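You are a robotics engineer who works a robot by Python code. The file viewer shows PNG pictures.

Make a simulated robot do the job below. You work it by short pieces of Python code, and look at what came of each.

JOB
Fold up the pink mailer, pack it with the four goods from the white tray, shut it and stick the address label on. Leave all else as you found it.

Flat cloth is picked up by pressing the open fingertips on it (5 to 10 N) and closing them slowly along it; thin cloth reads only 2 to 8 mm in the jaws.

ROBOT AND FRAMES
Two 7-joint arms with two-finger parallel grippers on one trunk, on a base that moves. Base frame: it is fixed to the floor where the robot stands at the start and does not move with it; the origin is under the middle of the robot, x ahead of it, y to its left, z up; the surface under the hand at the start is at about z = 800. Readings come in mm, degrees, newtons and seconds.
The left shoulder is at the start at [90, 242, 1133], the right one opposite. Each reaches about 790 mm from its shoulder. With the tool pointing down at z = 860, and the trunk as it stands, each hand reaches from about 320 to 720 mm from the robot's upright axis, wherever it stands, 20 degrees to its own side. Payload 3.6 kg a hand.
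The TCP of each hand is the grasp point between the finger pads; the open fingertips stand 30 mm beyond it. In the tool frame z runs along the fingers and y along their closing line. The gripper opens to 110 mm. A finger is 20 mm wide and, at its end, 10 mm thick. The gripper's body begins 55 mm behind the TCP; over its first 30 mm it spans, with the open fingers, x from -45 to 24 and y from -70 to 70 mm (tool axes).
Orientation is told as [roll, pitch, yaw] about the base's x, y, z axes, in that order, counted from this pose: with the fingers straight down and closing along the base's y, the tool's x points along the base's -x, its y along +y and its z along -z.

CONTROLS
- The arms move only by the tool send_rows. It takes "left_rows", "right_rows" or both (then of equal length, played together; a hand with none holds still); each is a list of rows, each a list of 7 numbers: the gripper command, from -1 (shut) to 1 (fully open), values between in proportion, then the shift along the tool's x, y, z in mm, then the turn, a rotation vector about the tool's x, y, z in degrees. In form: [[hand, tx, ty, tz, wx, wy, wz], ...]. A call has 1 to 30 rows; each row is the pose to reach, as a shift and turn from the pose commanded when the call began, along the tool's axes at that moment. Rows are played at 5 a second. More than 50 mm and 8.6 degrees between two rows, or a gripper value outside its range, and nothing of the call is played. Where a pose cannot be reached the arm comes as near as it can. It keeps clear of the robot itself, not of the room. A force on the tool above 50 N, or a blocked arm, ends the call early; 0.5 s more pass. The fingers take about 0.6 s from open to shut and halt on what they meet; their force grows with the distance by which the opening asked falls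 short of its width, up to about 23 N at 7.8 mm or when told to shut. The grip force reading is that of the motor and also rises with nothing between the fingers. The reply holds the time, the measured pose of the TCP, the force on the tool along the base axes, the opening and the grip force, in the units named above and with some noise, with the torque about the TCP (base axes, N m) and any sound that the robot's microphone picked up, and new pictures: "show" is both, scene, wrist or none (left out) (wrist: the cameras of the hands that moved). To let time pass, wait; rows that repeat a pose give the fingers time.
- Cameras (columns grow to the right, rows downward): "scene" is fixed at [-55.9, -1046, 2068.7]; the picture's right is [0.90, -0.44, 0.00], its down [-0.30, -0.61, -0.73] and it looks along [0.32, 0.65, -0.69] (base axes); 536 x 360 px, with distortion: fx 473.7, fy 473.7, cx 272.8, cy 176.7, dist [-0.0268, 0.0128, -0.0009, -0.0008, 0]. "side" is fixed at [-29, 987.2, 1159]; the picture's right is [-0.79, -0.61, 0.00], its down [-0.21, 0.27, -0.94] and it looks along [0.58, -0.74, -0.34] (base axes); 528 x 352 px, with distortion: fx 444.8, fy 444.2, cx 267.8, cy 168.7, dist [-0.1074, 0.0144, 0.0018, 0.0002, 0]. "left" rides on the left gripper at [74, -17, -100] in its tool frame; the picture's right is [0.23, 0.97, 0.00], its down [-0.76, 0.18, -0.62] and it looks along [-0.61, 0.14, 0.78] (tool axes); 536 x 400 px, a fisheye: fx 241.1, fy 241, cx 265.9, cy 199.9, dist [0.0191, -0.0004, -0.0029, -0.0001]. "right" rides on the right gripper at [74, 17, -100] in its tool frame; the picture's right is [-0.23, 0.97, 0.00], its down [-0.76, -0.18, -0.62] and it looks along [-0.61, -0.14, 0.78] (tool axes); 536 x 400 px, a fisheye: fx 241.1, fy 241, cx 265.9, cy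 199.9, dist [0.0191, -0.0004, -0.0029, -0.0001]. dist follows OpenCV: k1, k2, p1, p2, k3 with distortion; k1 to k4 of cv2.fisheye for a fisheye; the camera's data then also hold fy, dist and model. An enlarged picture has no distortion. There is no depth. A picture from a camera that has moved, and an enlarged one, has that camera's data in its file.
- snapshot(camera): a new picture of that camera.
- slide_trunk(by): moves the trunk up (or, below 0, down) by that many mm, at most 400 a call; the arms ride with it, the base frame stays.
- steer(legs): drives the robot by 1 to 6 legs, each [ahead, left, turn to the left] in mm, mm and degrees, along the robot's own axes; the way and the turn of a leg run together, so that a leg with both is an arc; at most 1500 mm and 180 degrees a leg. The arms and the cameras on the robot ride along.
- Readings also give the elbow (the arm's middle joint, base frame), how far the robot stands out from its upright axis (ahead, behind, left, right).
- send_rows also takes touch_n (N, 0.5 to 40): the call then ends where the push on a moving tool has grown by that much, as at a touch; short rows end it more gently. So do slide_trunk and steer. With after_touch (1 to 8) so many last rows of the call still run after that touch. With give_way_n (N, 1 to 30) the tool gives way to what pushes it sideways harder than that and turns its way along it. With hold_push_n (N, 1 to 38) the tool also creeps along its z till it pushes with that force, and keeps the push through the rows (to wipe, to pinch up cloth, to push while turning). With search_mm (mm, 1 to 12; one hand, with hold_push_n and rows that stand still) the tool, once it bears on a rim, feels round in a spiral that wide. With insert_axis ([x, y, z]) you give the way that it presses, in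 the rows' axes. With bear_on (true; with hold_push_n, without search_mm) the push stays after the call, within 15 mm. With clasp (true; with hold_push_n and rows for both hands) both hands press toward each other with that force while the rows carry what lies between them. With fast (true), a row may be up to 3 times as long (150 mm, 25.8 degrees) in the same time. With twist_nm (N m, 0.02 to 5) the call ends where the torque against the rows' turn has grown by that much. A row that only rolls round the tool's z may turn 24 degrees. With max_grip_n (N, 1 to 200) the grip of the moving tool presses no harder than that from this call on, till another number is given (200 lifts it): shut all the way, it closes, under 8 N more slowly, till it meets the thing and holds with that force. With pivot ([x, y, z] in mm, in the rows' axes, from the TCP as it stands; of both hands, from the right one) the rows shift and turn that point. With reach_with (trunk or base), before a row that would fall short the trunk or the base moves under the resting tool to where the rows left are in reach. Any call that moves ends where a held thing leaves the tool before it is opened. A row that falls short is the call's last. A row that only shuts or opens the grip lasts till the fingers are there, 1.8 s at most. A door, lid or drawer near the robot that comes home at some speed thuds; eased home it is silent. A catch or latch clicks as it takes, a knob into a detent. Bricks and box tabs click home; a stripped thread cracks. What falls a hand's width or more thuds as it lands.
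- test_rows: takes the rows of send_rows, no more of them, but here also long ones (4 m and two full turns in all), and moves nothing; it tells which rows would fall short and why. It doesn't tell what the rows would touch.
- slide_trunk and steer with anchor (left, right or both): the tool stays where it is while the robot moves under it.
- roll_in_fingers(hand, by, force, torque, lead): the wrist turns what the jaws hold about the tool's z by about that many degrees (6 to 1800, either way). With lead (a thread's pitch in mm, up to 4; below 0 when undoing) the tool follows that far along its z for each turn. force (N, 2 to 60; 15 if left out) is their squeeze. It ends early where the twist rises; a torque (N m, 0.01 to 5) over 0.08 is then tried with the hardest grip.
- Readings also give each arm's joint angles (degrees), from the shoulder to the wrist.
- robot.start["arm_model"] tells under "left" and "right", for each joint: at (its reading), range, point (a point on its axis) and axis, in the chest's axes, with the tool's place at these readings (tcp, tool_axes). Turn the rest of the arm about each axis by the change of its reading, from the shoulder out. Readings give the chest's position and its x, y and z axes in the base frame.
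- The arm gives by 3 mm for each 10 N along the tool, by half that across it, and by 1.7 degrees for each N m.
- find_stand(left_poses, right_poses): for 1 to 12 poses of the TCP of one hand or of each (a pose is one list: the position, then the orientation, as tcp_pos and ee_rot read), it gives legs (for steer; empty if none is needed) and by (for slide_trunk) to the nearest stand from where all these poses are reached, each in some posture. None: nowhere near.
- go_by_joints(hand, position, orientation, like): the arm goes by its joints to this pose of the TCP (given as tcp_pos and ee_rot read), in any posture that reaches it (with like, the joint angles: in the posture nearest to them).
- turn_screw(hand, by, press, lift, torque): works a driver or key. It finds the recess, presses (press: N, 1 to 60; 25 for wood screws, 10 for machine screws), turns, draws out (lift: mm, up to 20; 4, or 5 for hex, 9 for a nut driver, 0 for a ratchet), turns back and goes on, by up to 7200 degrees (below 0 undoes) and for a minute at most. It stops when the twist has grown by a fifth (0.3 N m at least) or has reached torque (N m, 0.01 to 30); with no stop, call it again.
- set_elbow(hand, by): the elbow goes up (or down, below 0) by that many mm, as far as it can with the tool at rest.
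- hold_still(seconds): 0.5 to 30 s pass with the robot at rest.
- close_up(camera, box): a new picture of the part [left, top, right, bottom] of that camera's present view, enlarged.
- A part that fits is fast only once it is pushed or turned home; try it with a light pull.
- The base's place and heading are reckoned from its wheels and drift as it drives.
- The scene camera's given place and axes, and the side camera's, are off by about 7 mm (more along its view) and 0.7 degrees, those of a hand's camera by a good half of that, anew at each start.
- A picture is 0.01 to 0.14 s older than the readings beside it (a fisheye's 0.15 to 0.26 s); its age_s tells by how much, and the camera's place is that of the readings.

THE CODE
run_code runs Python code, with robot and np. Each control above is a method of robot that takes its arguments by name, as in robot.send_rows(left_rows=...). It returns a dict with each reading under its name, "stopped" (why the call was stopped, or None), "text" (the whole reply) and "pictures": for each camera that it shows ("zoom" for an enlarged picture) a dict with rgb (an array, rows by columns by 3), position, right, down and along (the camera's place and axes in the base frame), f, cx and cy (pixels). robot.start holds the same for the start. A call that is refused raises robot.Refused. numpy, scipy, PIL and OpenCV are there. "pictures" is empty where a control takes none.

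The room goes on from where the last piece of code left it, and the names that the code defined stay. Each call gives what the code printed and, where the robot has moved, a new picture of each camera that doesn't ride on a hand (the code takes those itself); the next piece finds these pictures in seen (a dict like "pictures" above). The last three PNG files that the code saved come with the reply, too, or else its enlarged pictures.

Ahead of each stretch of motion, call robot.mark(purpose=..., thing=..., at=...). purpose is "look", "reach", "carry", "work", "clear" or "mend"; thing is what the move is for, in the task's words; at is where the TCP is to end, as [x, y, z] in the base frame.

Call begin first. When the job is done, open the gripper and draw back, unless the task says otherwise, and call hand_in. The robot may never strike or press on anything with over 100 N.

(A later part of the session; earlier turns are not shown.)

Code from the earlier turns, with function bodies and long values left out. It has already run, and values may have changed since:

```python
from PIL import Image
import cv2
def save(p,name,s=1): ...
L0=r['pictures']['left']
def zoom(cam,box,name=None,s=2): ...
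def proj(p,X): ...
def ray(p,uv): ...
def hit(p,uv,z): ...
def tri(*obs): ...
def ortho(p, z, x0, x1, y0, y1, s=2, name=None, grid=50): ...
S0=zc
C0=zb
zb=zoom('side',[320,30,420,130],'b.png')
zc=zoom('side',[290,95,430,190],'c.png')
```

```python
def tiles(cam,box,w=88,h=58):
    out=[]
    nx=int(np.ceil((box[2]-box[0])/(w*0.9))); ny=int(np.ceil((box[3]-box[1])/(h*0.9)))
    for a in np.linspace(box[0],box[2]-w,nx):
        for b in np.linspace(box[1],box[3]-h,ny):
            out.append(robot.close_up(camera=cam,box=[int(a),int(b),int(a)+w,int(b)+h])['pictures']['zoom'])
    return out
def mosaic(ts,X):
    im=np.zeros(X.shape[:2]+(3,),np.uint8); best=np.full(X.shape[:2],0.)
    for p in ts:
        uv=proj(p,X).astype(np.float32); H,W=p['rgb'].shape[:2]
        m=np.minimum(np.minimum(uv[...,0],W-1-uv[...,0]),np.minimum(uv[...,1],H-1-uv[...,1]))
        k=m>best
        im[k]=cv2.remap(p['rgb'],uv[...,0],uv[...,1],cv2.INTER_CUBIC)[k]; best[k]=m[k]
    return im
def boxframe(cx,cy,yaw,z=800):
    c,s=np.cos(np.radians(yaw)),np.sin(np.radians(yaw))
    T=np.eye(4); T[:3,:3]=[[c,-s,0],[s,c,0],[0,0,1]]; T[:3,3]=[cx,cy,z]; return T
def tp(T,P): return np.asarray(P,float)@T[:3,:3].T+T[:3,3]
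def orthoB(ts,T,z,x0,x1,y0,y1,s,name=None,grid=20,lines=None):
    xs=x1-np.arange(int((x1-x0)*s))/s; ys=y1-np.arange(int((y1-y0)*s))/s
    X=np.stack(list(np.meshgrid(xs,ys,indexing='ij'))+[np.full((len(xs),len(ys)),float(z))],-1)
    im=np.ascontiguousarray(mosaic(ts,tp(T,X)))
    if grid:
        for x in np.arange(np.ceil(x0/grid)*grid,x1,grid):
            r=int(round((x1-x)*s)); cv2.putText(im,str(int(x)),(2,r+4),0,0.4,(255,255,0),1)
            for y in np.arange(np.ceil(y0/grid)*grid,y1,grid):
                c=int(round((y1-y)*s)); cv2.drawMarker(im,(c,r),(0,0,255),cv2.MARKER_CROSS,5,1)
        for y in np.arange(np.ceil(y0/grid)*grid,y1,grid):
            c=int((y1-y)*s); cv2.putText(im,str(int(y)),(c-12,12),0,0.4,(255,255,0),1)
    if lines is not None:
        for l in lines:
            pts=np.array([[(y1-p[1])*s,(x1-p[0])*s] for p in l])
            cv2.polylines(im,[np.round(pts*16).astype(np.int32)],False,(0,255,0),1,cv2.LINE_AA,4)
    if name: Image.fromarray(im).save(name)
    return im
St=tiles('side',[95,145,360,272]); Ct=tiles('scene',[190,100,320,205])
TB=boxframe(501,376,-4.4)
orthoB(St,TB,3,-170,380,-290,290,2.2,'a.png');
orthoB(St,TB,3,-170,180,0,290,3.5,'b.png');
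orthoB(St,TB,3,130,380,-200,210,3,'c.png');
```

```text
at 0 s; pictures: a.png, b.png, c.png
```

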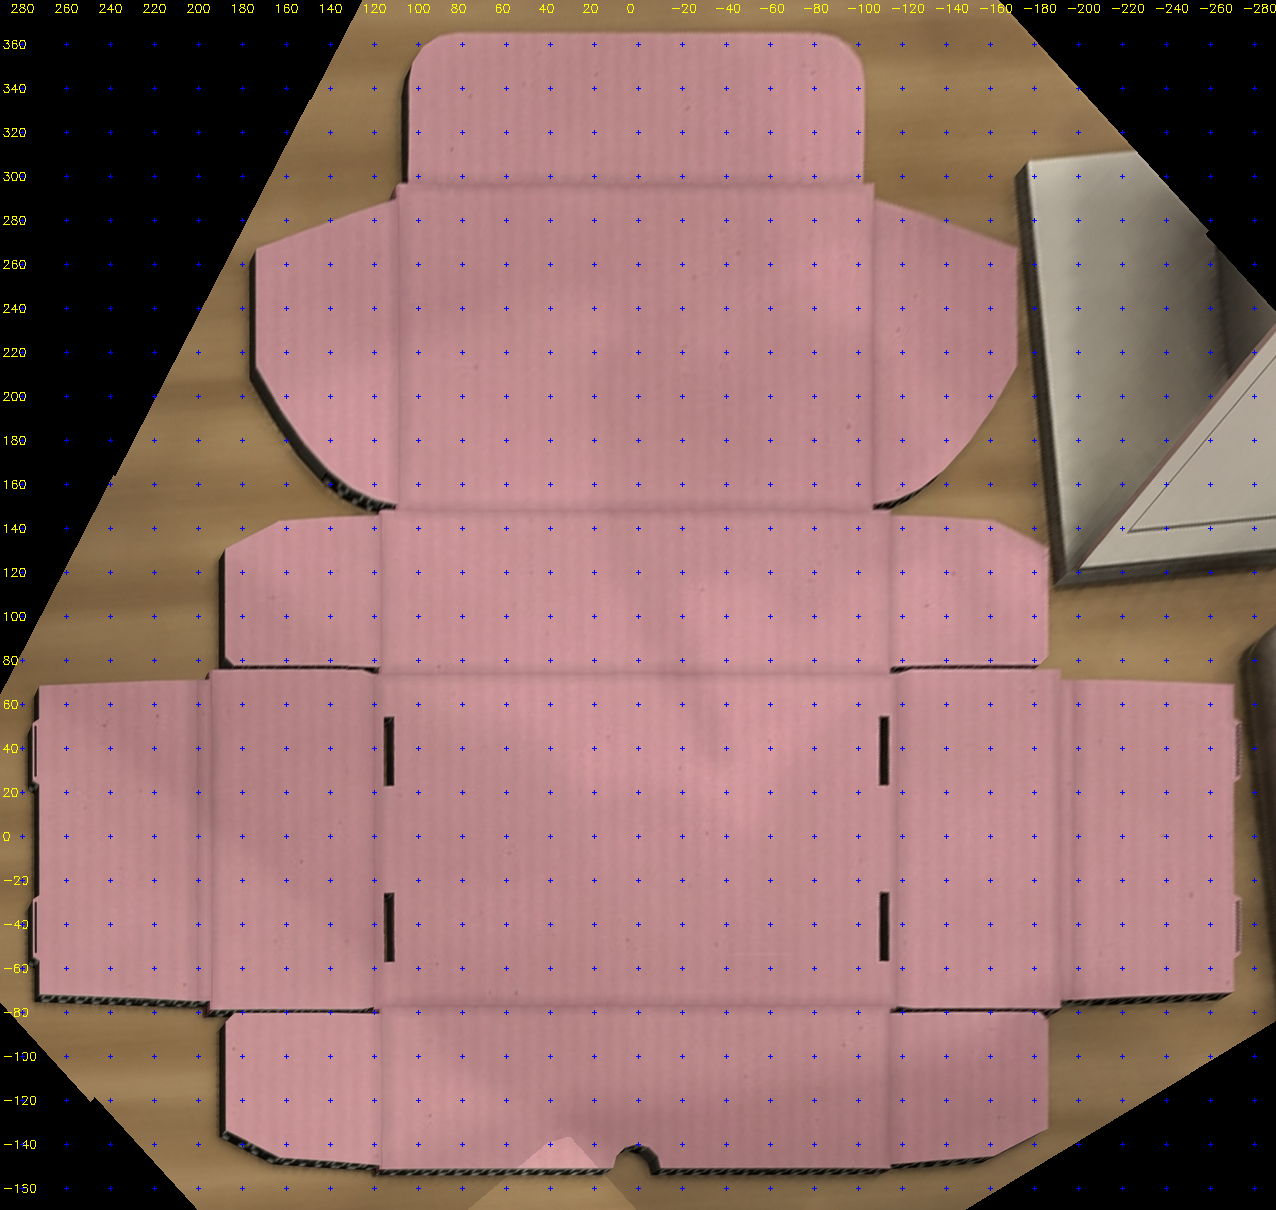

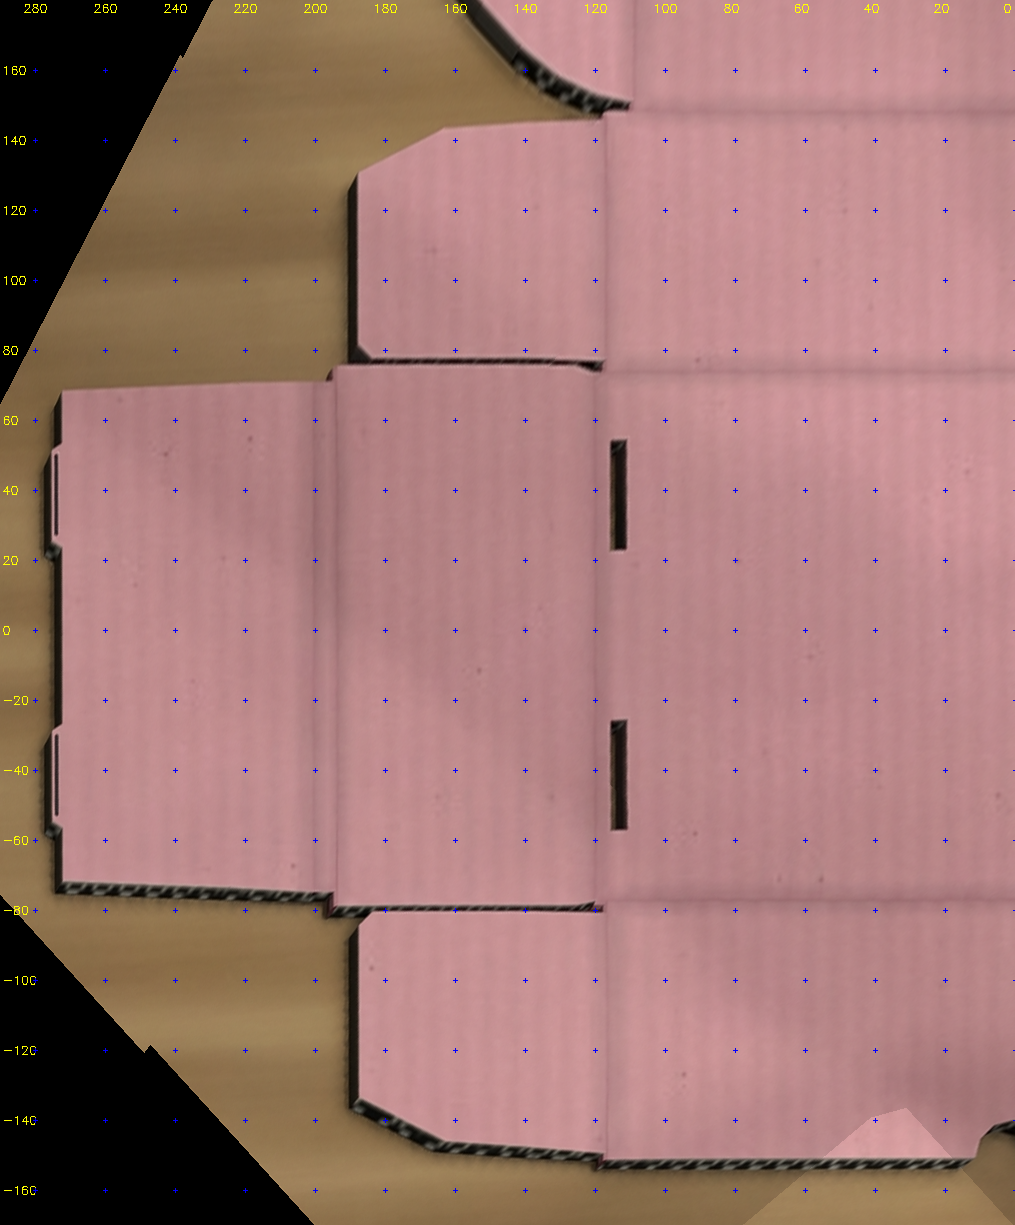

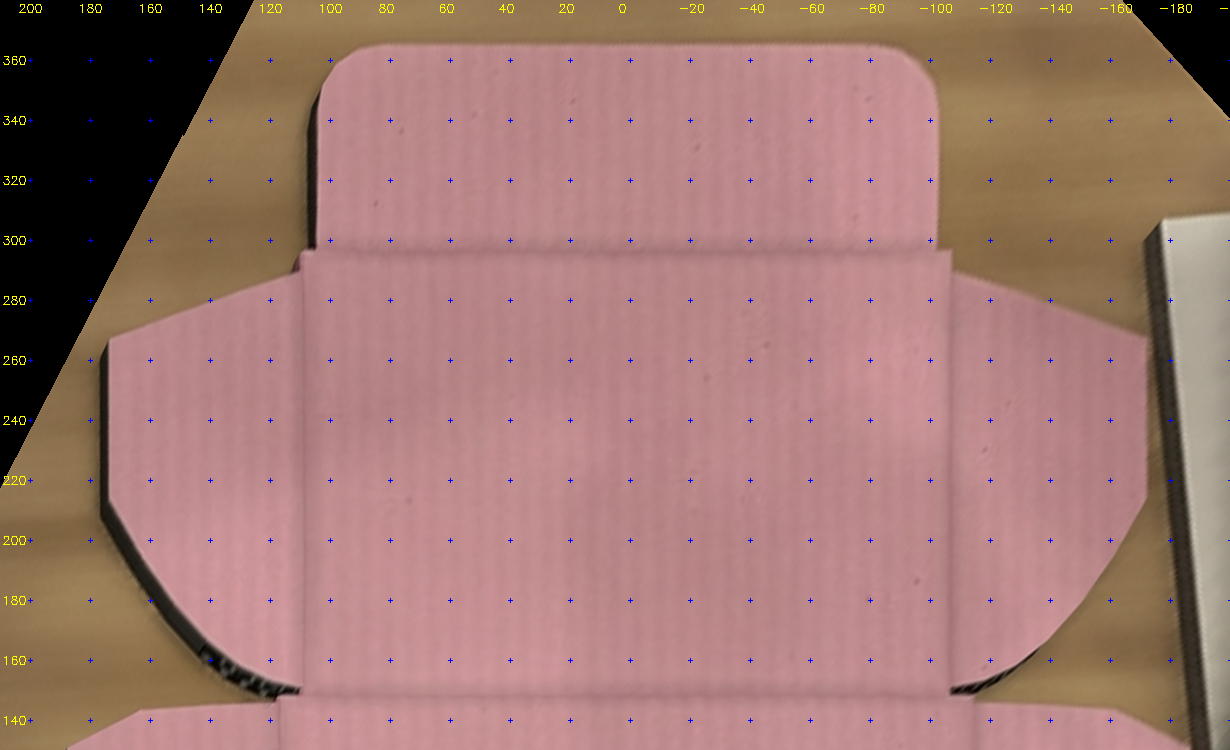

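```python
from scipy.spatial.transform import Rotation as Rot, Slerp
from scipy.optimize import least_squares
np.set_printoptions(precision=1,suppress=True,linewidth=160)
R00=np.diag([-1.,1,-1])
def rpy2R(e): return Rot.from_euler('xyz',e,degrees=True).as_matrix()@R00
def R2rpy(R): return Rot.from_matrix(R@R00.T).as_euler('xyz',degrees=True)
def rx(a): return Rot.from_euler('x',a,degrees=True).as_matrix()
def ry(a): return Rot.from_euler('y',a,degrees=True).as_matrix()
def rz(a): return Rot.from_euler('z',a,degrees=True).as_matrix()
AM=robot.start['arm_model']
def fk(h,q,chest):
    m=AM[h]; R=np.eye(3); t=np.zeros(3); pts=[]
    for i in range(7):
        a=np.array(m['axis'][i]); a=a/np.linalg.norm(a); p=np.array(m['point'][i])
        pts.append(R@p+t)
        Ri=Rot.from_rotvec(a*np.radians(q[i]-m['at'][i])).as_matrix()
        t=t+R@(p-Ri@p); R=R@Ri
    P=R@np.array(m['tcp'])+t; Rt=R@np.array(m['tool_axes']).T
    cp,cR=chest
    return cR@P+cp,cR@Rt,np.array(pts)@cR.T+cp
def chest_of(r): return np.array(r['chest position']),np.array(r['chest axes']).T
ch0=chest_of(robot.start)
for h in ['left','right']:
    P,R,pts=fk(h,robot.start[h+'_joint angles'],ch0); print(P,R2rpy(R)); print(pts)
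def ik(h,P,R,chest,q0,w=0.02):
    lo,hi=np.array(AM[h]['range']).T; mid=(lo+hi)/2; half=(hi-lo)/2
    def f(q):
        p,r,_=fk(h,q,chest)
        return np.r_[p-P,Rot.from_matrix(r@R.T).as_rotvec()*200,2*((q-mid)/half)**3,w*(q-q0)]
    s=least_squares(f,np.clip(q0,lo+2.1,hi-2.1),bounds=(lo+2,hi-2))
    return s.x,np.linalg.norm(s.fun[:3]),np.linalg.norm(s.fun[3:6])/200*57.3
def iks(h,P,R,chest):
    out=[]
    for q0 in [[90,45,-70,100,140,-100,100],[90,45,-70,100,-100,100,-120],[90,45,-70,100,-140,-100,100],[90,45,-70,100,-100,100,140],[90,45,-70,100,140,-100,-140]]:
        q,e,a=ik(h,P,R,chest,np.array(q0,float),0.005)
        if e<2 and a<1 and not any(np.abs(q-o).max()<15 for o in out): out.append(q)
    return out
ch=(ch0[0]+[0,300,0],ch0[1])
for h,P,e in [('right',[400,300,830],[0,0,0]),('right',[400,300,830],[0,0,85]),('right',[400,300,830],[0,0,-95]),('right',[520,200,830],[0,0,0]),('right',[520,200,830],[0,0,85]),('right',[450,-100,830],[0,0,0]),
   ('left',[500,450,830],[0,0,0]),('left',[500,450,830],[0,0,-95]),('left',[740,480,830],[0,-25,0]),('left',[520,480,950],[0,-80,0]),('left',[520,600,830],[0,0,0])]:
    print(h,P,e); 
    for q in iks(h,np.array(P,float),rpy2R(e),ch): print('    ',q,fk(h,q,ch)[2][3])
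```

```text
[ 335.9  208.9 1025.5] [ 0.3 -1.1  0.1]
[[  91.5  172.8 1132.6]
 [  91.5  240.9 1132.6]
 [ 140.9  319.9 1141.5]
 [ 279.2  488.9 1171.3]
 [ 314.9  401.3 1191.4]
 [ 332.3  207.8 1215.5]
 [ 333.4  208.2 1160.5]]
[ 368.3 -143.5 1024. ] [-0.2 -1.3 -0. ]
[[  91.5 -174.5 1132.6]
 [  91.5 -242.6 1132.6]
 [ 156.  -305.1 1159.1]
 [ 325.4 -429.3 1225.5]
 [ 356.5 -337.8 1228.1]
 [ 364.  -142.7 1214. ]
 [ 365.2 -142.9 1159. ]]
right [400, 300, 830] [0, 0, 0]
     [  88.5   13.4  -97.6  106.   106.1 -100.5  125.3] [ 393.2   13.4 1060.2]
     [ 100.7   10.4 -110.4  106.  -120.6   83.7 -107.3] [ 403.2   28.  1119. ]
right [400, 300, 830] [0, 0, 85]
     [  85.    13.7  -93.9  106.   105.9 -105.3   41.5] [ 388.5   11.8 1043.7]
     [  86.7   13.6  -95.7  106.  -138.3  103.   156.6] [ 390.9   12.5 1051.7]
right [400, 300, 830] [0, 0, -95]
     [  98.6   11.1 -108.2  106.  -123.2   86.6  -13.7] [ 402.2   24.5 1108.9]
     [  80.6   13.8  -89.4  106.   105.7 -111.4 -137. ] [ 381.5   11.1 1023.4]
right [520, 200, 830] [0, 0, 0]
     [  84.4   25.1  -87.    90.1  107.2 -103.7   97.7] [ 374.2  -48.4 1048.5]
     [ 100.8   22.8 -110.1   90.1 -114.2   82.6 -136.2] [ 389.6  -38.2 1120.1]
right [520, 200, 830] [0, 0, 85]
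     [  83.1   25.   -85.1   90.1  106.8 -105.4   13.2] [ 372.6  -48.  1042.7]
     [  93.6   24.6  -99.9   90.1 -124.6   92.   134.6] [ 383.9  -46.1 1088.1]
right [450, -100, 830] [0, 0, 0]
     [ 67.5  72.3 -70.3 106.2 106.2 -96.7  62.6] [ 197.7 -231.4 1073.3]
     [  96.7   72.6 -105.4  106.2 -121.7   84.8 -169.6] [ 210.6 -231.9 1115.2]
     [  39.1   63.5  -32.5  106.2 -151.6  116.1  170. ] [ 184.6 -214.8 1008.5]
left [500, 450, 830] [0, 0, 0]
     [  83.7   35.1  -87.    99.3  106.7 -102.9   96.6] [ 351.3  696.3 1051.6]
     [ 101.3   32.8 -110.7   99.3 -117.2   82.4 -136.5] [ 368.7  686.9 1122.2]
left [500, 450, 830] [0, 0, -95]
     [  82.2   35.   -85.1   99.3  106.5 -104.6    2. ] [ 349.7  696.  1045.9]
     [  94.1   34.5 -100.9   99.3 -125.5   90.9  124.5] [ 362.1  693.9 1092.7]
left [740, 480, 830] [0, -25, 0]
     [ 81.9  11.2 -69.1  38.2  74.3 -73.7  48.3] [ 388.7  574.8 1039. ]
     [  93.6   11.6 -106.8   38.3 -109.9   59.5 -163. ] [ 398.9  576.4 1082.7]
left [520, 480, 950] [0, -80, 0]
     [ 28.4  37.  -43.6 133.7  -2.7 -82.2  84. ] [188.7 712.8 889.3]
left [520, 600, 830] [0, 0, 0]
     [  78.1   52.5  -78.2   95.5  107.2 -102.    73.9] [ 289.2  771.2 1054.5]
     [ 101.3   51.4 -110.6   95.5 -115.7   82.2 -159.1] [ 307.4  767.8 1122.2]
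at 0 s; pictures: none, as the robot has not moved
```

```python
R0z=[zoom('right',[130,110,280,250],'a.png'),zoom('right',[230,35,440,220],'b.png')]
S_tray=tiles('side',[295,100,425,180])
L0z=[zoom('left',[160,60,320,230]),zoom('left',[300,70,470,250]),zoom('left',[20,50,180,210])]
zoom('scene',[225,185,365,290],'c.png')
print({k:v for k,v in R0z[0].items() if k!='rgb'})
```

```text
{'position': array([ 316.7, -125.7, 1119. ]), 'right': array([ 0.2,  1. , -0. ]), 'down': array([ 0.8, -0.2,  0.6]), 'along': array([ 0.6, -0.1, -0.8]), 'f': 741.9, 'cx': 490.5, 'cy': 342.9, 'age_s': 0.193}
at 0 s; pictures: a.png, b.png, c.png
```

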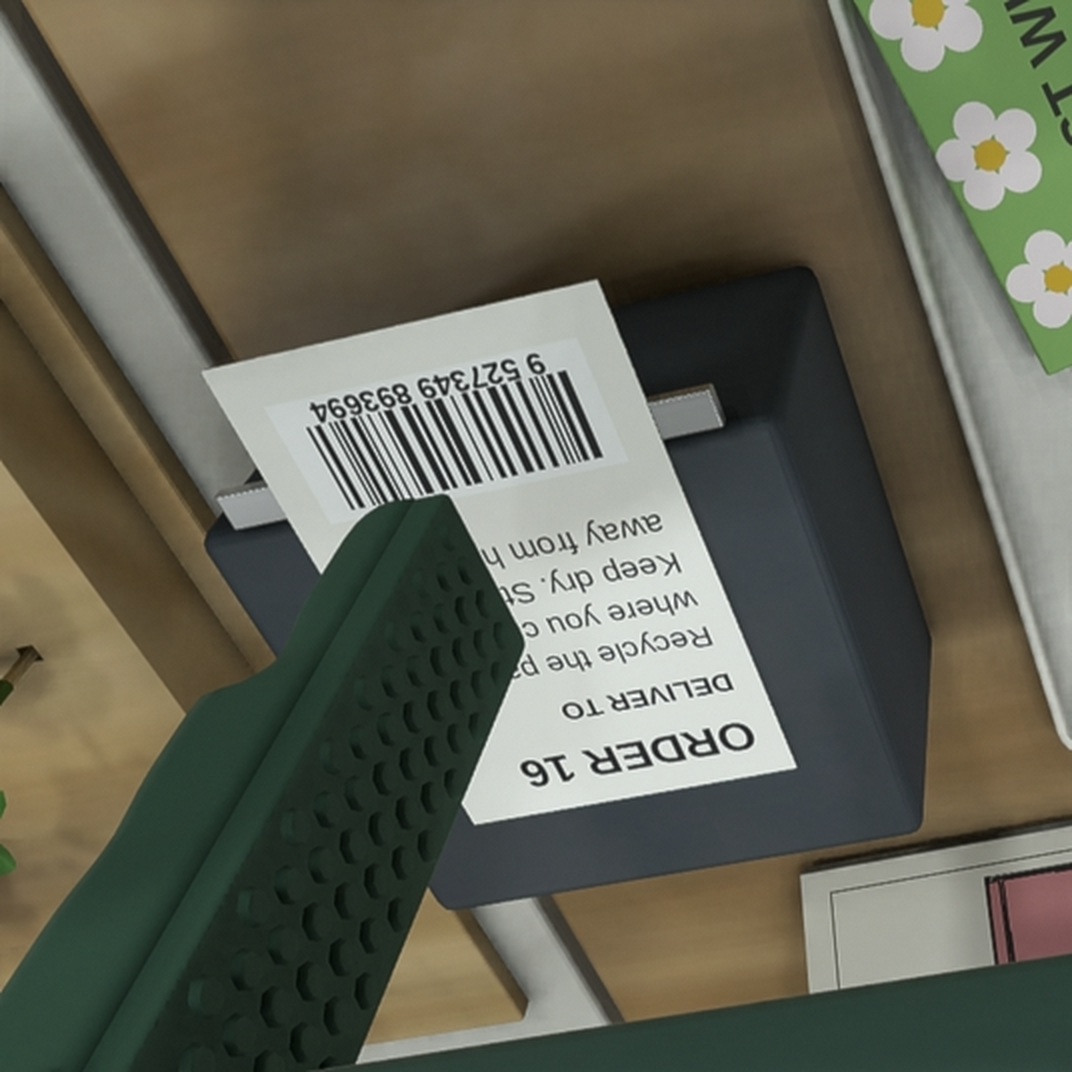

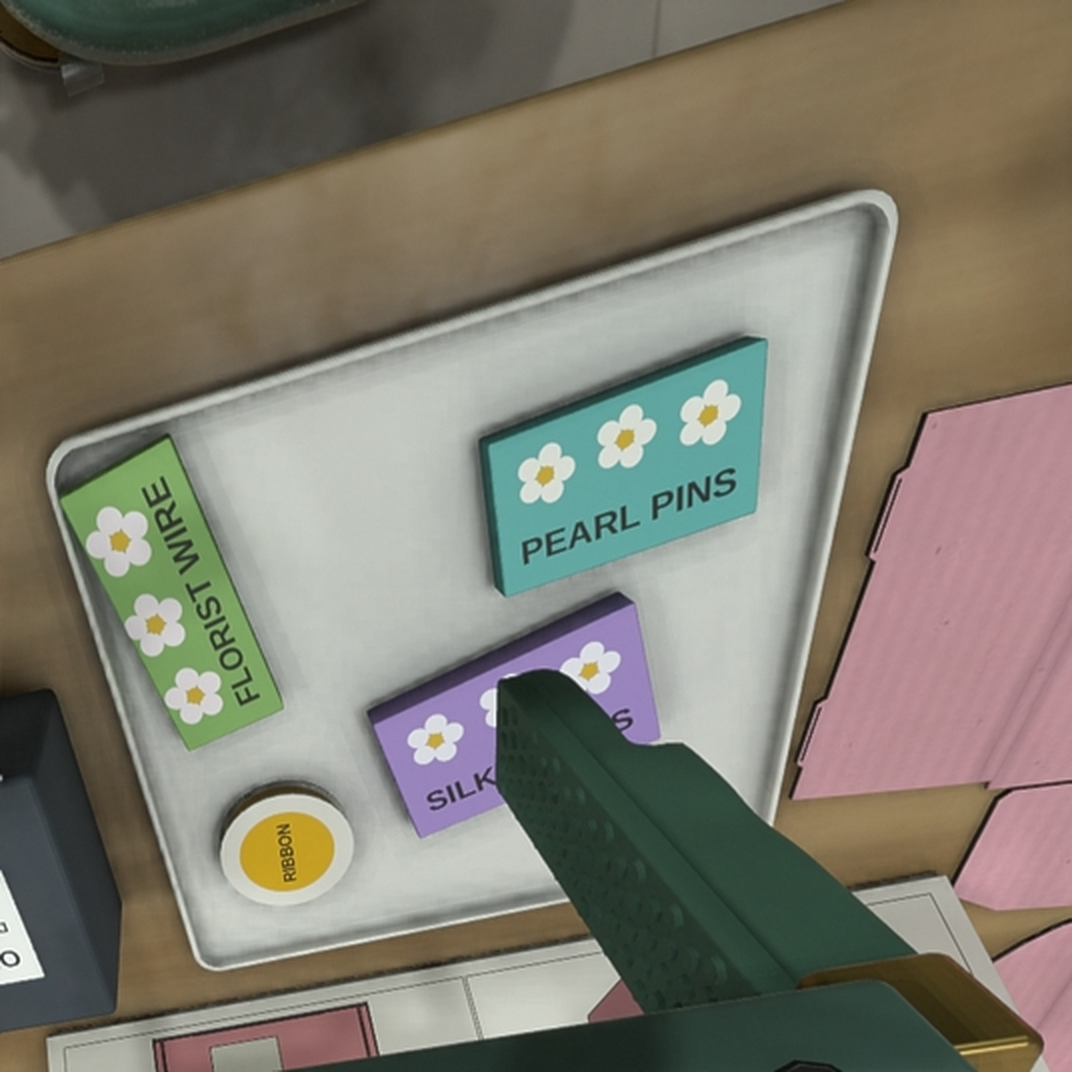

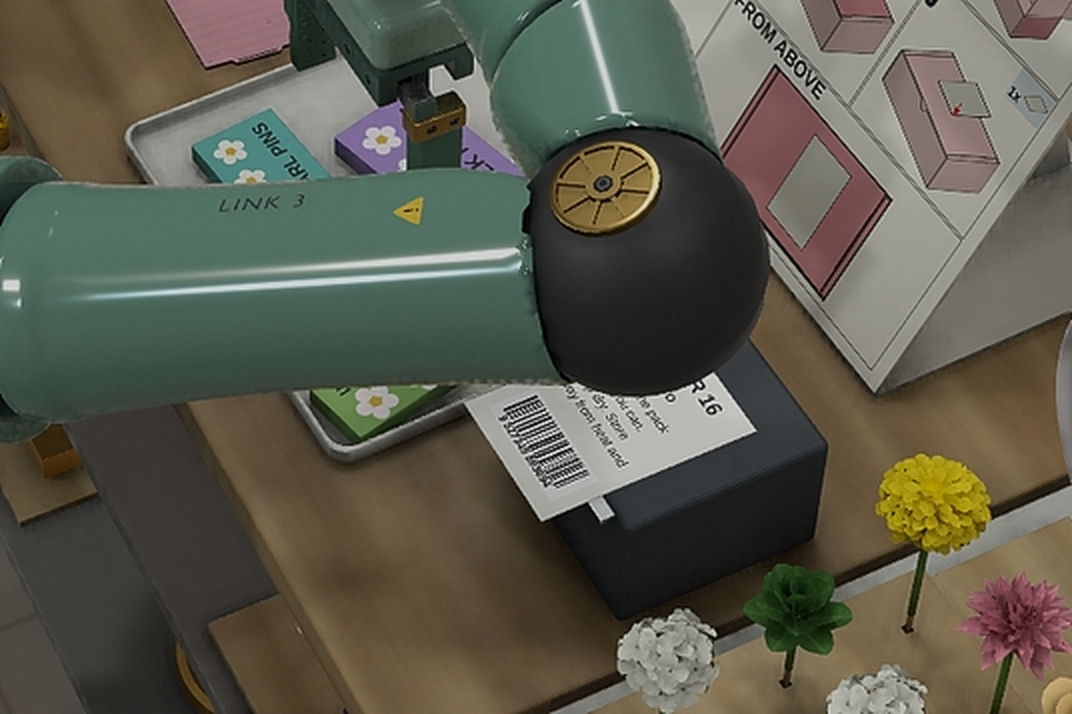

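```python
from scipy.ndimage import map_coordinates, gaussian_filter
def corr(p,c):
    R=np.array([p['right'],p['down'],p['along']],float)  # rows
    Rn=Rot.from_rotvec(np.radians(c[:3])).as_matrix()@R
    q=dict(p); q['right'],q['down'],q['along']=Rn; q['position']=np.asarray(p['position'],float)+np.asarray(c[3:6])@R
    return q
D=dict(fx=149.5,ey=187,ex1=148,ex2=144.5,wx=77.3,iy=271,ix1=73,ix2=70.3,dy=173,tx=367,ty=103.3,dx1=269,dx2=291.5,bx1=147.6,bx2=144.7)
def outline(D,parts='all'):
    S=[]  # (a,b) with inside on the side given by n
    def add(a,b,n,tag):
        for s in (1,-1): S.append((np.array([a[0],s*a[1],3.]),np.array([b[0],s*b[1],3.]),np.array([n[0],s*n[1],0.]),tag+('L' if s>0 else 'R')))
    add((-D['fx'],16),(-D['fx'],112),(-1,0),'front')
    add((-D['ex1']+.3,120),(-D['ex2']-.3,158),(-1,0),'fear')
    add((-128,D['ey']),(-87,D['ey']),(0,1),'fear')
    add((87,D['ey']),(128,D['ey']),(0,1),'bear')
    add((D['bx1']-1,132),(D['bx2']+.3,158),(1,0),'bear')
    add((-D['ix1']+.3,203),(-D['ix2']-.1,267),(-1,0),'side')
    add((D['ix1']-.3,203),(D['ix2']+.1,267),(1,0),'side')
    add((-20,D['iy']),(20,D['iy']),(0,1),'side')
    add((-67,D['iy']),(-58,D['iy']),(0,1),'side'); add((58,D['iy']),(67,D['iy']),(0,1),'side')
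    add((220,D['dy']),(264,D['dy']),(0,1),'dust')
    f=lambda t:(D['dx1']+(D['dx2']-D['dx1'])*t,173-65*t)
    add(f(.1),f(.9),(1,.35),'dust')
    add((303,D['ty']+.3),(340,D['ty']-.3),(0,1),'tuck')
    add((D['tx'],0),(D['tx'],76),(1,0),'tuck')
    return S
def pinkmap(p):
    if '_pk' not in p:
        a=p['rgb'].astype(float); p['_pk']=gaussian_filter(a[...,0]+a[...,2]-2*a[...,1],1.0)
    return p['_pk']
def measure(p,pc,A,B,N,w,n=6):
    # returns list of (t, uv measured)
    pk=pinkmap(p); H,W=pk.shape; out=[]
    for t in (np.arange(n)+.5)/n:
        X=A+(B-A)*t
        if (X-pc['position'])@pc['along']<20: continue
        s=np.linspace(-w,w,81)
        uv=proj(pc,X+s[:,None]*N/np.linalg.norm(N))
        if uv.min()<3 or uv[:,0].max()>W-4 or uv[:,1].max()>H-4: continue
        v=map_coordinates(pk,[uv[:,1],uv[:,0]],order=1)
        vin=np.median(v[:12]); vout=np.median(v[-12:])
        if vin<28 or vout>vin*0.35 or vout<-45: continue
        k=np.argmax(v<vin*0.5)
        if k<12 or k>69: continue
        fr=(v[k-1]-vin*.5)/(v[k-1]-v[k]); out.append((t,uv[k-1]+(uv[k]-uv[k-1])*fr))
    return out
CAL={k:np.zeros(6) for k in ['side','scene','left','right']}
views=[('side',p) for p in St]+[('scene',p) for p in Ct]+[('left',p) for p in L0z]+[('right',R0z[1])]
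def lineres(pc,A,B,uv):
    o,d=ray(pc,uv); n=np.cross(d,B-A); n/=np.linalg.norm(n); return (A-o)@n
def flatfit(views,pose,CAL,D,w=12,freeD=False,cams=('side','scene','left','right'),it=3,zfix=None,tags=None):
    keys=list(D.keys()); CAL=dict(CAL); D=dict(D); pose=np.array(pose,float)
    for i in range(it):
        T=boxframe(*pose); obs=[]; S=outline(D)
        for vi,(c,p) in enumerate(views):
            pc=corr(p,CAL[c])
            for si,(a,b,n,tag) in enumerate(S):
                if tags and tag not in tags: continue
                for t,uv in measure(p,pc,tp(T,a),tp(T,b),T[:3,:3]@n,w if i==0 else max(5,w/2)): 
                    o,d=ray(p,uv); R=np.array([p['right'],p['down'],p['along']],float)
                    obs.append((vi,si,R@d))
        VI=np.array([o[0] for o in obs]); SI=np.array([o[1] for o in obs]); DC=np.array([o[2] for o in obs])
        def unpack(x):
            C=dict(CAL)
            for j,c in enumerate(cams): C[c]=x[4+6*j:10+6*j]
            Dd=dict(zip(keys,x[4+6*len(cams):])) if freeD else D
            return x[:4],C,Dd
        def f(x,raw=False):
            ps,C,Dd=unpack(x); T=boxframe(*ps); S=outline(Dd)
            A=tp(T,np.array([s[0] for s in S]))[SI]; B=tp(T,np.array([s[1] for s in S]))[SI]
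            pcs=[corr(p,C[c]) for c,p in views]
            O=np.array([q['position'] for q in pcs])[VI]; Rm=np.array([[q['right'],q['down'],q['along']] for q in pcs])[VI]
            d=np.einsum('ni,nij->nj',DC,Rm); n=np.cross(d,B-A); n/=np.linalg.norm(n,axis=1)[:,None]
            r=((A-O)*n).sum(1)
            if raw: return r
            pr=[np.r_[C[c][:3]/(.7 if c in('side','scene') else .4),C[c][3:]/(7 if c in('side','scene') else 4)*[1,1,.7]]*1.5 for c in cams]
            pr.append([(ps[3]-(zfix or 800))/(.1 if zfix else 10)])
            if freeD: pr.append([(Dd[k]-D[k])/5 for k in keys])
            return np.r_[r/0.6,np.concatenate(pr)]
        x0=np.r_[pose,np.concatenate([CAL[c] for c in cams]+[[]]),[D[k] for k in keys] if freeD else []]
        s=least_squares(f,x0,loss='soft_l1'); pose,CAL,D=unpack(s.x); r=f(s.x,True)
    for c in set(c for c,p in views):
        m=np.array([views[v][0]==c for v in VI]); print(c,m.sum(),'med',np.round(np.median(np.abs(r[m])),2) if m.any() else None,np.round(CAL[c],2).tolist())
    return pose,CAL,D
ps,C1,D1=flatfit([v for v in views if v[0]=='side'],[499.6,377,-4.4,800],CAL,D,w=8,freeD=True,cams=('side',)); print(ps,{k:round(v,1) for k,v in D1.items()})
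for c in ['scene','left']:
    ps2,C2,_=flatfit([v for v in views if v[0]==c],[496,389 if c=='scene' else 374,-4.4,800],CAL,D1,w=16,cams=(),it=3); print(c,ps2)
```

```text
side 238 med 0.04 [0.02, -0.03, 0.1, 0.0, -0.15, -0.11]
[500.3 375.5  -4.2 799.2] {'fx': np.float64(149.4), 'ey': np.float64(187.6), 'ex1': np.float64(147.8), 'ex2': np.float64(144.3), 'wx': np.float64(77.3), 'iy': np.float64(272.3), 'ix1': np.float64(73.0), 'ix2': np.float64(70.0), 'dy': np.float64(173.3), 'tx': np.float64(365.6), 'ty': np.float64(103.7), 'dx1': np.float64(268.3), 'dx2': np.float64(291.2), 'bx1': np.float64(147.7), 'bx2': np.float64(144.6)}
scene 159 med 0.22 [0.0, 0.0, 0.0, 0.0, 0.0, 0.0]
scene [487.6 360.8  -4.1 823.1]
left 132 med 0.1 [0.0, 0.0, 0.0, 0.0, 0.0, 0.0]
left [494.8 370.5  -4.5 801.3]
at 0 s; pictures: none, as the robot has not moved
```

```python
D0=D1
ps0,CAL0,D0=flatfit([v for v in views if v[0] in('side','left','right')],[497,373,-4.3,800],CAL,D1,w=14,freeD=True,cams=('side','left','right')); print(ps0,{k:round(float(v),1) for k,v in D0.items()})
ST=dict(robot.start)
def upd(r,show=True):
    for k,v in r.items():
        if k not in('pictures',): ST[k]=v
    if show: rep(r)
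    return r
def rep(r):
    for h in ('left','right'):
        if h+'_tcp_pos' in r: print(h[0],np.array(r[h+'_tcp_pos']),np.array(r[h+'_ee_rot']),'F',np.array(r[h+'_ft_force']),'T',r[h+'_ft_torque'],'op',r[h+'_opening'],r[h+'_grasp_force'],'q',np.round(r[h+'_joint angles']).astype(int))
    ex=[l for l in r['text'].split('\n') if not l.startswith(('left_','right_','chest','stands','trunk travel','robot x'))]
    print(' |'.join(ex))
robot.mark(purpose='reach',thing='pink mailer',at=[390,147,1018])
r=upd(robot.steer(legs=[[0,290,0]])); print(r['robot x, y, heading'],r['chest position'])
```

```text
side 235 med 0.03 [0.02, -0.22, 0.04, 1.12, -2.12, -2.17]
left 133 med 0.08 [0.08, -0.04, 0.1, -0.98, 2.37, 1.67]
right 38 med 0.03 [-0.3, 0.07, 0.05, 0.22, -3.65, -0.3]
[498.9 371.3  -4.4 800.3] {'fx': 150.1, 'ey': 188.4, 'ex1': 148.3, 'ex2': 145.0, 'wx': 77.3, 'iy': 273.5, 'ix1': 73.4, 'ix2': 70.4, 'dy': 174.1, 'tx': 367.2, 'ty': 104.2, 'dx1': 269.7, 'dx2': 292.6, 'bx1': 148.3, 'bx2': 145.2}
l [ 358.3  505.9 1019.2] [ 0.5  0.2 -0.1] F [-0.3 -0.3 -0.6] T [0.02, -0.01, -0.02] op 109.9 0.0 q [ 111   58  -80  141  147 -120  126]
r [ 389.8  150.1 1016.8] [-0.3  0.  -0.2] F [-0.2 -0.8 -0.3] T [-0.01, -0.04, -0.01] op 110.0 0.1 q [ 124   42  -96  131 -106  104 -125]
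clock: 2.2
[-1.4, 294.6, 0.0] [95.2, 295.4, 1137.5]
at 2 s; pictures: scene, side
```

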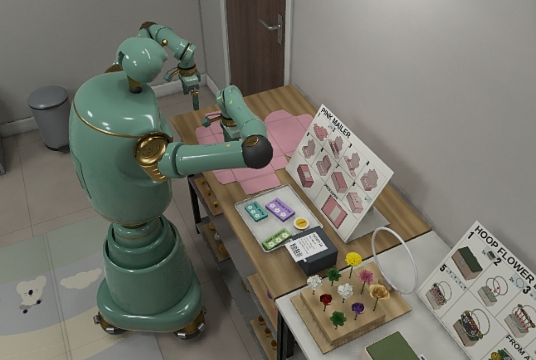

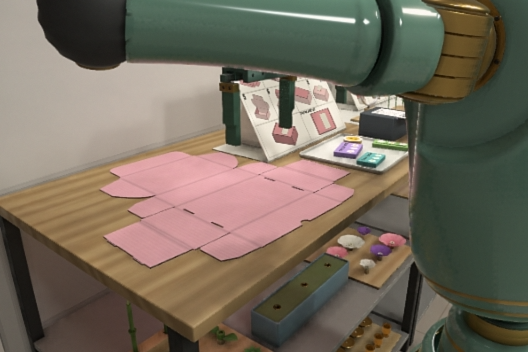

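```python
r=robot.snapshot(camera='left'); print(r.keys()); save(r['pictures']['left'],'a.png',1.5)
r=robot.snapshot(camera='right'); save(r['pictures']['right'],'b.png',1.5)
def htiles(cam,boxes=None):
    boxes=boxes or [[60,30,230,260],[180,30,360,260],[310,30,480,260]]
    return [(cam,zoom(cam,b)) for b in boxes]
V1=htiles('left')+htiles('right')
for c in ['left','right']:
    ps,_,_=flatfit([v for v in V1 if v[0]==c],ps0,CAL0,D0,w=12,cams=()); print(c,ps)
    ps,_,_=flatfit([v for v in V1 if v[0]==c],ps0,CAL,D0,w=12,cams=()); print(c,'raw',ps)
print([v[1]['position'] for v in V1])
```

```text
dict_keys(['stopped', 'text', 'taken', 'pictures'])
left 142 med 0.11 [0.08, -0.04, 0.1, -0.98, 2.37, 1.67]
left [499.4 373.5  -4.3 800.9]
left 142 med 0.11 [0.0, 0.0, 0.0, 0.0, 0.0, 0.0]
left raw [495.8 373.5  -4.5 800.4]
right 135 med 0.07 [-0.3, 0.07, 0.05, 0.22, -3.65, -0.3]
right [498.6 375.3  -4.4 800.6]
right 135 med 0.1 [0.0, 0.0, 0.0, 0.0, 0.0, 0.0]
right raw [503.1 374.6  -4.4 804.4]
[array([ 285.2,  488.7, 1119. ]), array([ 285.2,  488.7, 1119. ]), array([ 285.2,  488.7, 1119. ]), array([ 317.2,  169. , 1117.1]), array([ 317.2,  169. , 1117.1]), array([ 317.2,  169. , 1117.1])]
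at 2 s; pictures: a.png, b.png
```

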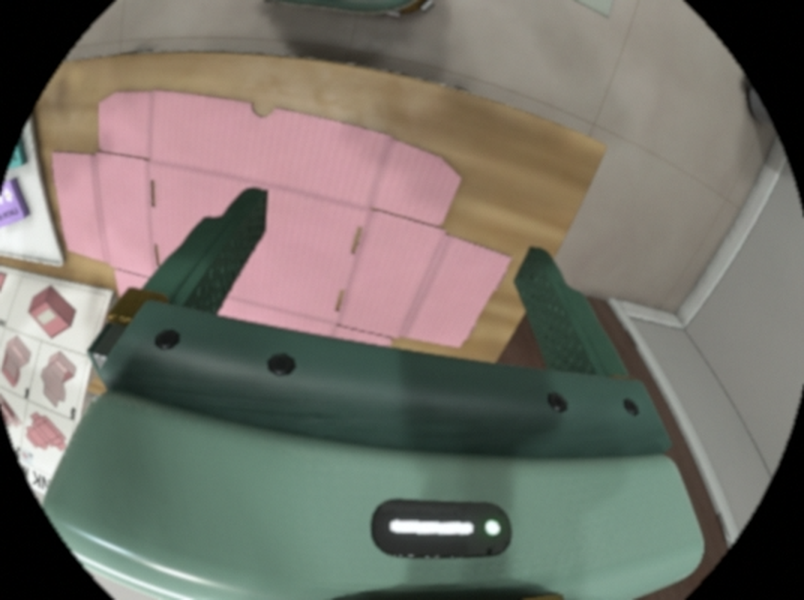

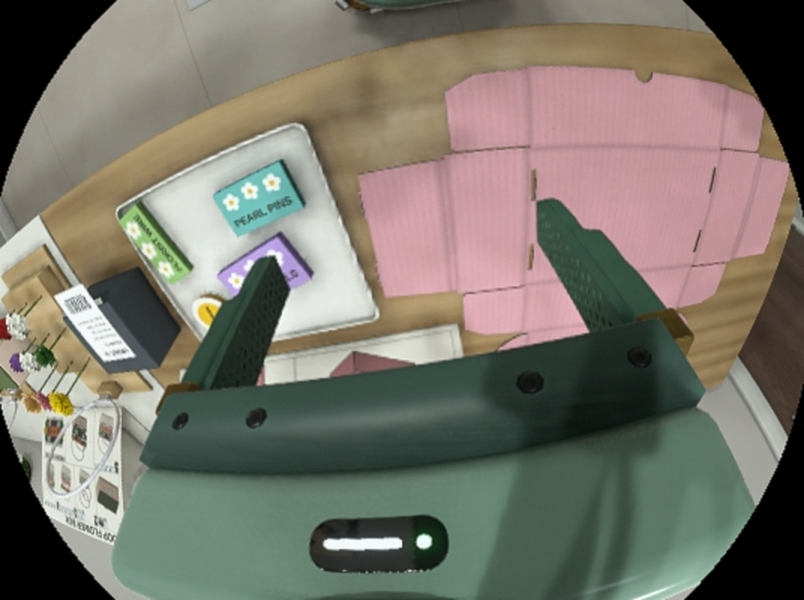

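```python
POSE=np.array([499,374.5,-4.35,800.5]); TB=boxframe(*POSE)
def cur(h): return np.array(ST[h+'_tcp_pos'],float),rpy2R(ST[h+'_ee_rot'])
def g_of(op): return float(np.clip(op/55.-1,-1,1))
GR={'left':110.,'right':110.}
def Ob(yaw=0,lx=0,ly=0):
    # tool orientation in the box frame: yaw, then lean about box x (lx), about box y (ly)
    return ry(ly)@rx(lx)@rz(yaw)@R00
def W(p,R,op,tip=(0,0,30),T=None):
    # waypoint: tool point `tip` at box point p
    T=TB if T is None else T
    Rw=T[:3,:3]@R; return (tp(T,p)-Rw@np.array(tip,float),Rw,float(op))
def now(h): P,R=cur(h); return (P,R,GR[h])
def seglen(a,b,v,w):
    return max(np.linalg.norm(b[0]-a[0])/v,np.degrees(Rot.from_matrix(a[1].T@b[1]).magnitude())/w,abs(a[2]-b[2])/45.,1e-6)
def interp(a,b,t):
    rv=Rot.from_matrix(a[1].T@b[1]).as_rotvec()
    return (a[0]+(b[0]-a[0])*t,a[1]@Rot.from_rotvec(rv*t).as_matrix(),a[2]+(b[2]-a[2])*t)
def path(h,wps,v=40,w=8,n=None,start=None,ease=True):
    pts=[start or now(h)]+list(wps); L=np.array([seglen(a,b,v,w) for a,b in zip(pts,pts[1:])]); S=np.r_[0,np.cumsum(L)]
    if n is None: n=int(np.ceil(S[-1]+(1 if ease and S[-1]>1.5 else 0)))
    u=np.arange(1,n+1)/n
    if ease and n>=3:
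        sp=np.ones(n); sp[0]=sp[-1]=.5; u=np.cumsum(sp)/sp.sum()
    out=[]
    for s in u*S[-1]:
        i=min(np.searchsorted(S,s,'right')-1,len(L)-1); out.append(interp(pts[i],pts[i+1],min(1,(s-S[i])/L[i])))
    return out
def rows(h,ps,ref=None):
    P0,R0=ref[:2] if ref is not None else cur(h)
    return [[g_of(o)]+[float(x) for x in R0.T@(P-P0)]+[float(x) for x in Rot.from_matrix(R0.T@R).as_rotvec(degrees=True)] for P,R,o in ps]
def mk(left,right,ref=None):
    kw={}; ref=ref or {}
    n=max(len(left or []),len(right or []))
    for h,p in(('left',left),('right',right)):
        if p: kw[h+'_rows']=rows(h,list(p)+[p[-1]]*(n-len(p)),ref.get(h))
    return kw
def test(left=None,right=None):
    r=robot.test_rows(**mk(left,right)); print('TEST',r['text']); return r
def go(left=None,right=None,ref=None,quiet=False,**k):
    r=robot.send_rows(**mk(left,right,ref),**k)
    for h,p in(('left',left),('right',right)):
        if p: GR[h]=p[-1][2]
    upd(r,not quiet)
    if not quiet: inbox()
    return r
def inbox():
    Ti=np.linalg.inv(TB)
    print('  tips in box:',*[ (h[0],tp(Ti,cur(h)[0]+cur(h)[1]@[0,0,30])) for h in('left','right')])
def mark(purpose,thing,wp): robot.mark(purpose=purpose,thing=thing,at=[float(round(x,1)) for x in wp[0]])
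hold=W((-15,-58,3),Ob(),80)
mark('reach','pink mailer (hold its base down)',hold)
try:
    r=upd(robot.go_by_joints(hand='right',position=[470,280,960],orientation=[0,0,-4.35],like=[86,18,-92,98,106,-102,108]))
except robot.Refused as e: print('refused',e)
```

```text
l [ 358.1  508.3 1017. ] [0.5 0.2 0. ] F [-0.7 -0.4  0.5] T [0.03, 0.02, -0.02] op 109.9 0.1 q [ 111   58  -80  141  147 -120  125]
r [470.5 279.  958.9] [ 0.1  0.1 -4.4] F [ 0.5 -0.9  0.1] T [-0.01, 0.02, -0.02] op 110.0 0.0 q [ 104   16  -88  103  128 -112  127]
clock: 8.2
at 8 s; pictures: scene, side
```

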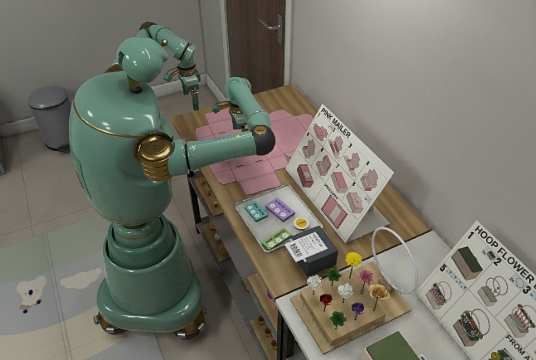

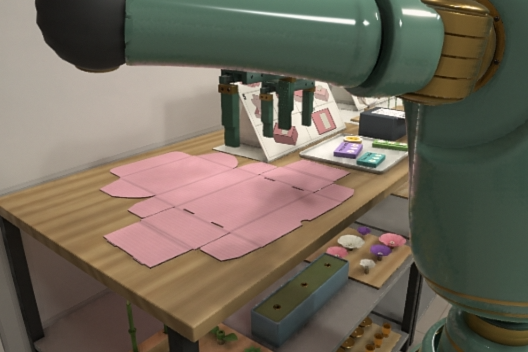

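```python
V2=htiles('right')
ps,_,_=flatfit(V2,POSE,CAL0,D0,w=12,cams=()); print(ps)
YW=88
preL=W((-156,YW,18),Ob(-90,0,-3),110,(0,-55,30))
preR=W((-15,-58,18),Ob(),80)
def Aw(th,al,op=98,r=74):
    return W((-76-r*np.cos(np.radians(th)),YW,0.5+r*np.sin(np.radians(th))),Ob(-90,0,-al),op,(0,-op/2,30))
seq=[preL,Aw(0,3),Aw(20,8),Aw(45,20),Aw(70,20,r=62),Aw(90,15,r=60),Aw(125,5,r=60)]
test(left=seq,right=[preR,hold])
```

```text
right 84 med 0.17 [-0.3, 0.07, 0.05, 0.22, -3.65, -0.3]
[500.3 376.9  -4.3 798.6]
TEST every row is in reach
at 8 s; pictures: scene, side, 054_zoom.png, 055_zoom.png, 056_zoom.png
```

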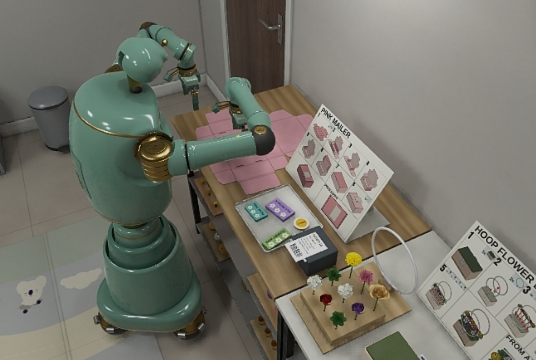

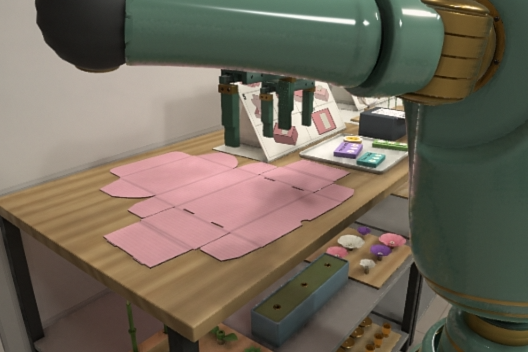

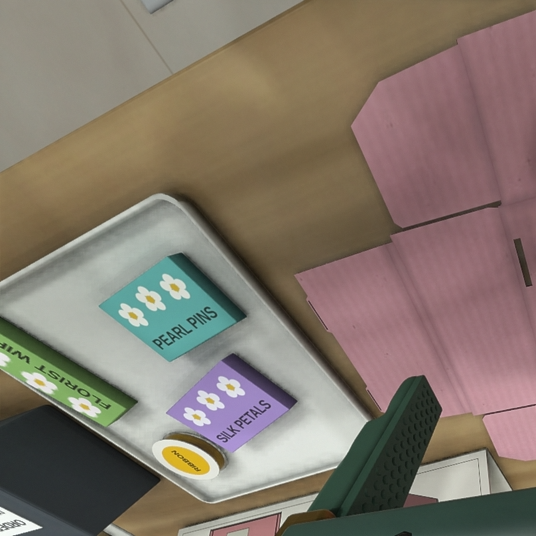

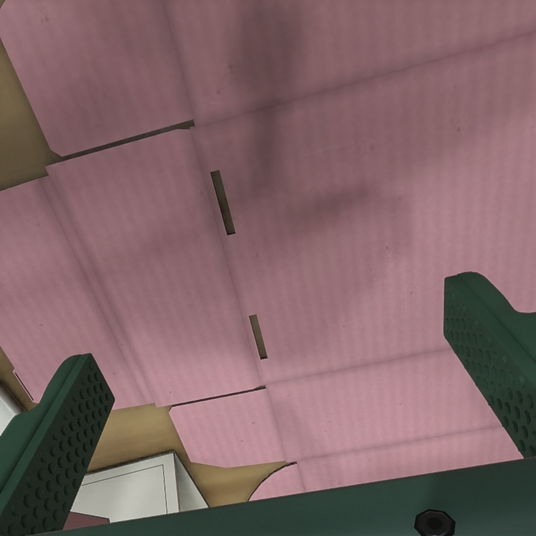

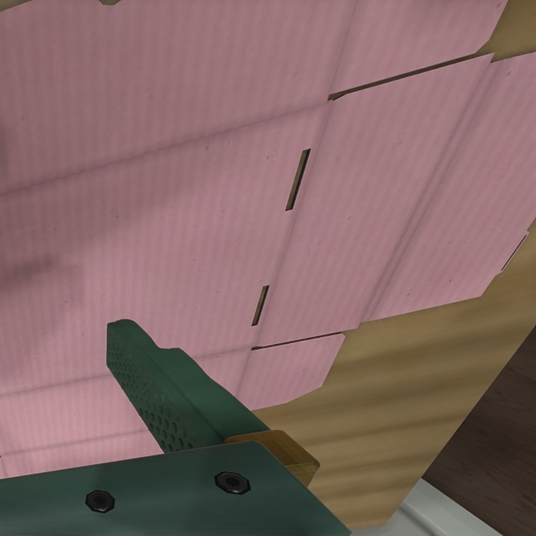

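```python
POSE=np.array([499.5,375.5,-4.35,800]); TB=boxframe(*POSE)
preL=W((-157,YW,18),Ob(-90,0,-3),110,(0,-55,30)); preR=W((-15,-58,18),Ob(),80)
mark('reach','front wall of the pink mailer',preL)
pl=path('left',[preL]); pr=path('right',[preR],n=len(pl))
r=go(pl,pr)
V3=htiles('left')+htiles('right')
for c in ['left','right']:
    ps,_,_=flatfit([v for v in V3 if v[0]==c],POSE,CAL0,D0,w=8,cams=()); print(c,ps)
save(robot.snapshot(camera='left')['pictures']['left'],'a.png',1.5)
save(robot.snapshot(camera='right')['pictures']['right'],'b.png',1.5)
```

```text
l [401.8 470.3 851.1] [  3.1  -0.3 -94.1] F [0.2 0.  0.1] T [0.02, -0.04, -0.02] op 109.9 0.1 q [  63   46  -67  132  107 -125   27]
r [479.2 319.5 848.1] [-0.2  0.2 -4.4] F [-0.5 -0.8 -1.1] T [-0.01, 0.0, 0.02] op 80.3 0.1 q [  89    8  -92   91  110 -105  121]
clock: 12.4 |left joints allow a turn about the tool's z of: [210.0, -150.0] |right joints allow a turn about the tool's z of: [60.0, -300.0]
  tips in box: ('l', array([-103. ,   87. ,   21.1])) ('r', array([-16.1, -57.5,  18.1]))
left 38 med 0.03 [0.08, -0.04, 0.1, -0.98, 2.37, 1.67]
left [499.6 378.7  -4.3 799.8]
right 43 med 0.17 [-0.3, 0.07, 0.05, 0.22, -3.65, -0.3]
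right [498.5 377.1  -4.2 798.9]
at 12 s; pictures: scene, side, a.png, b.png
```

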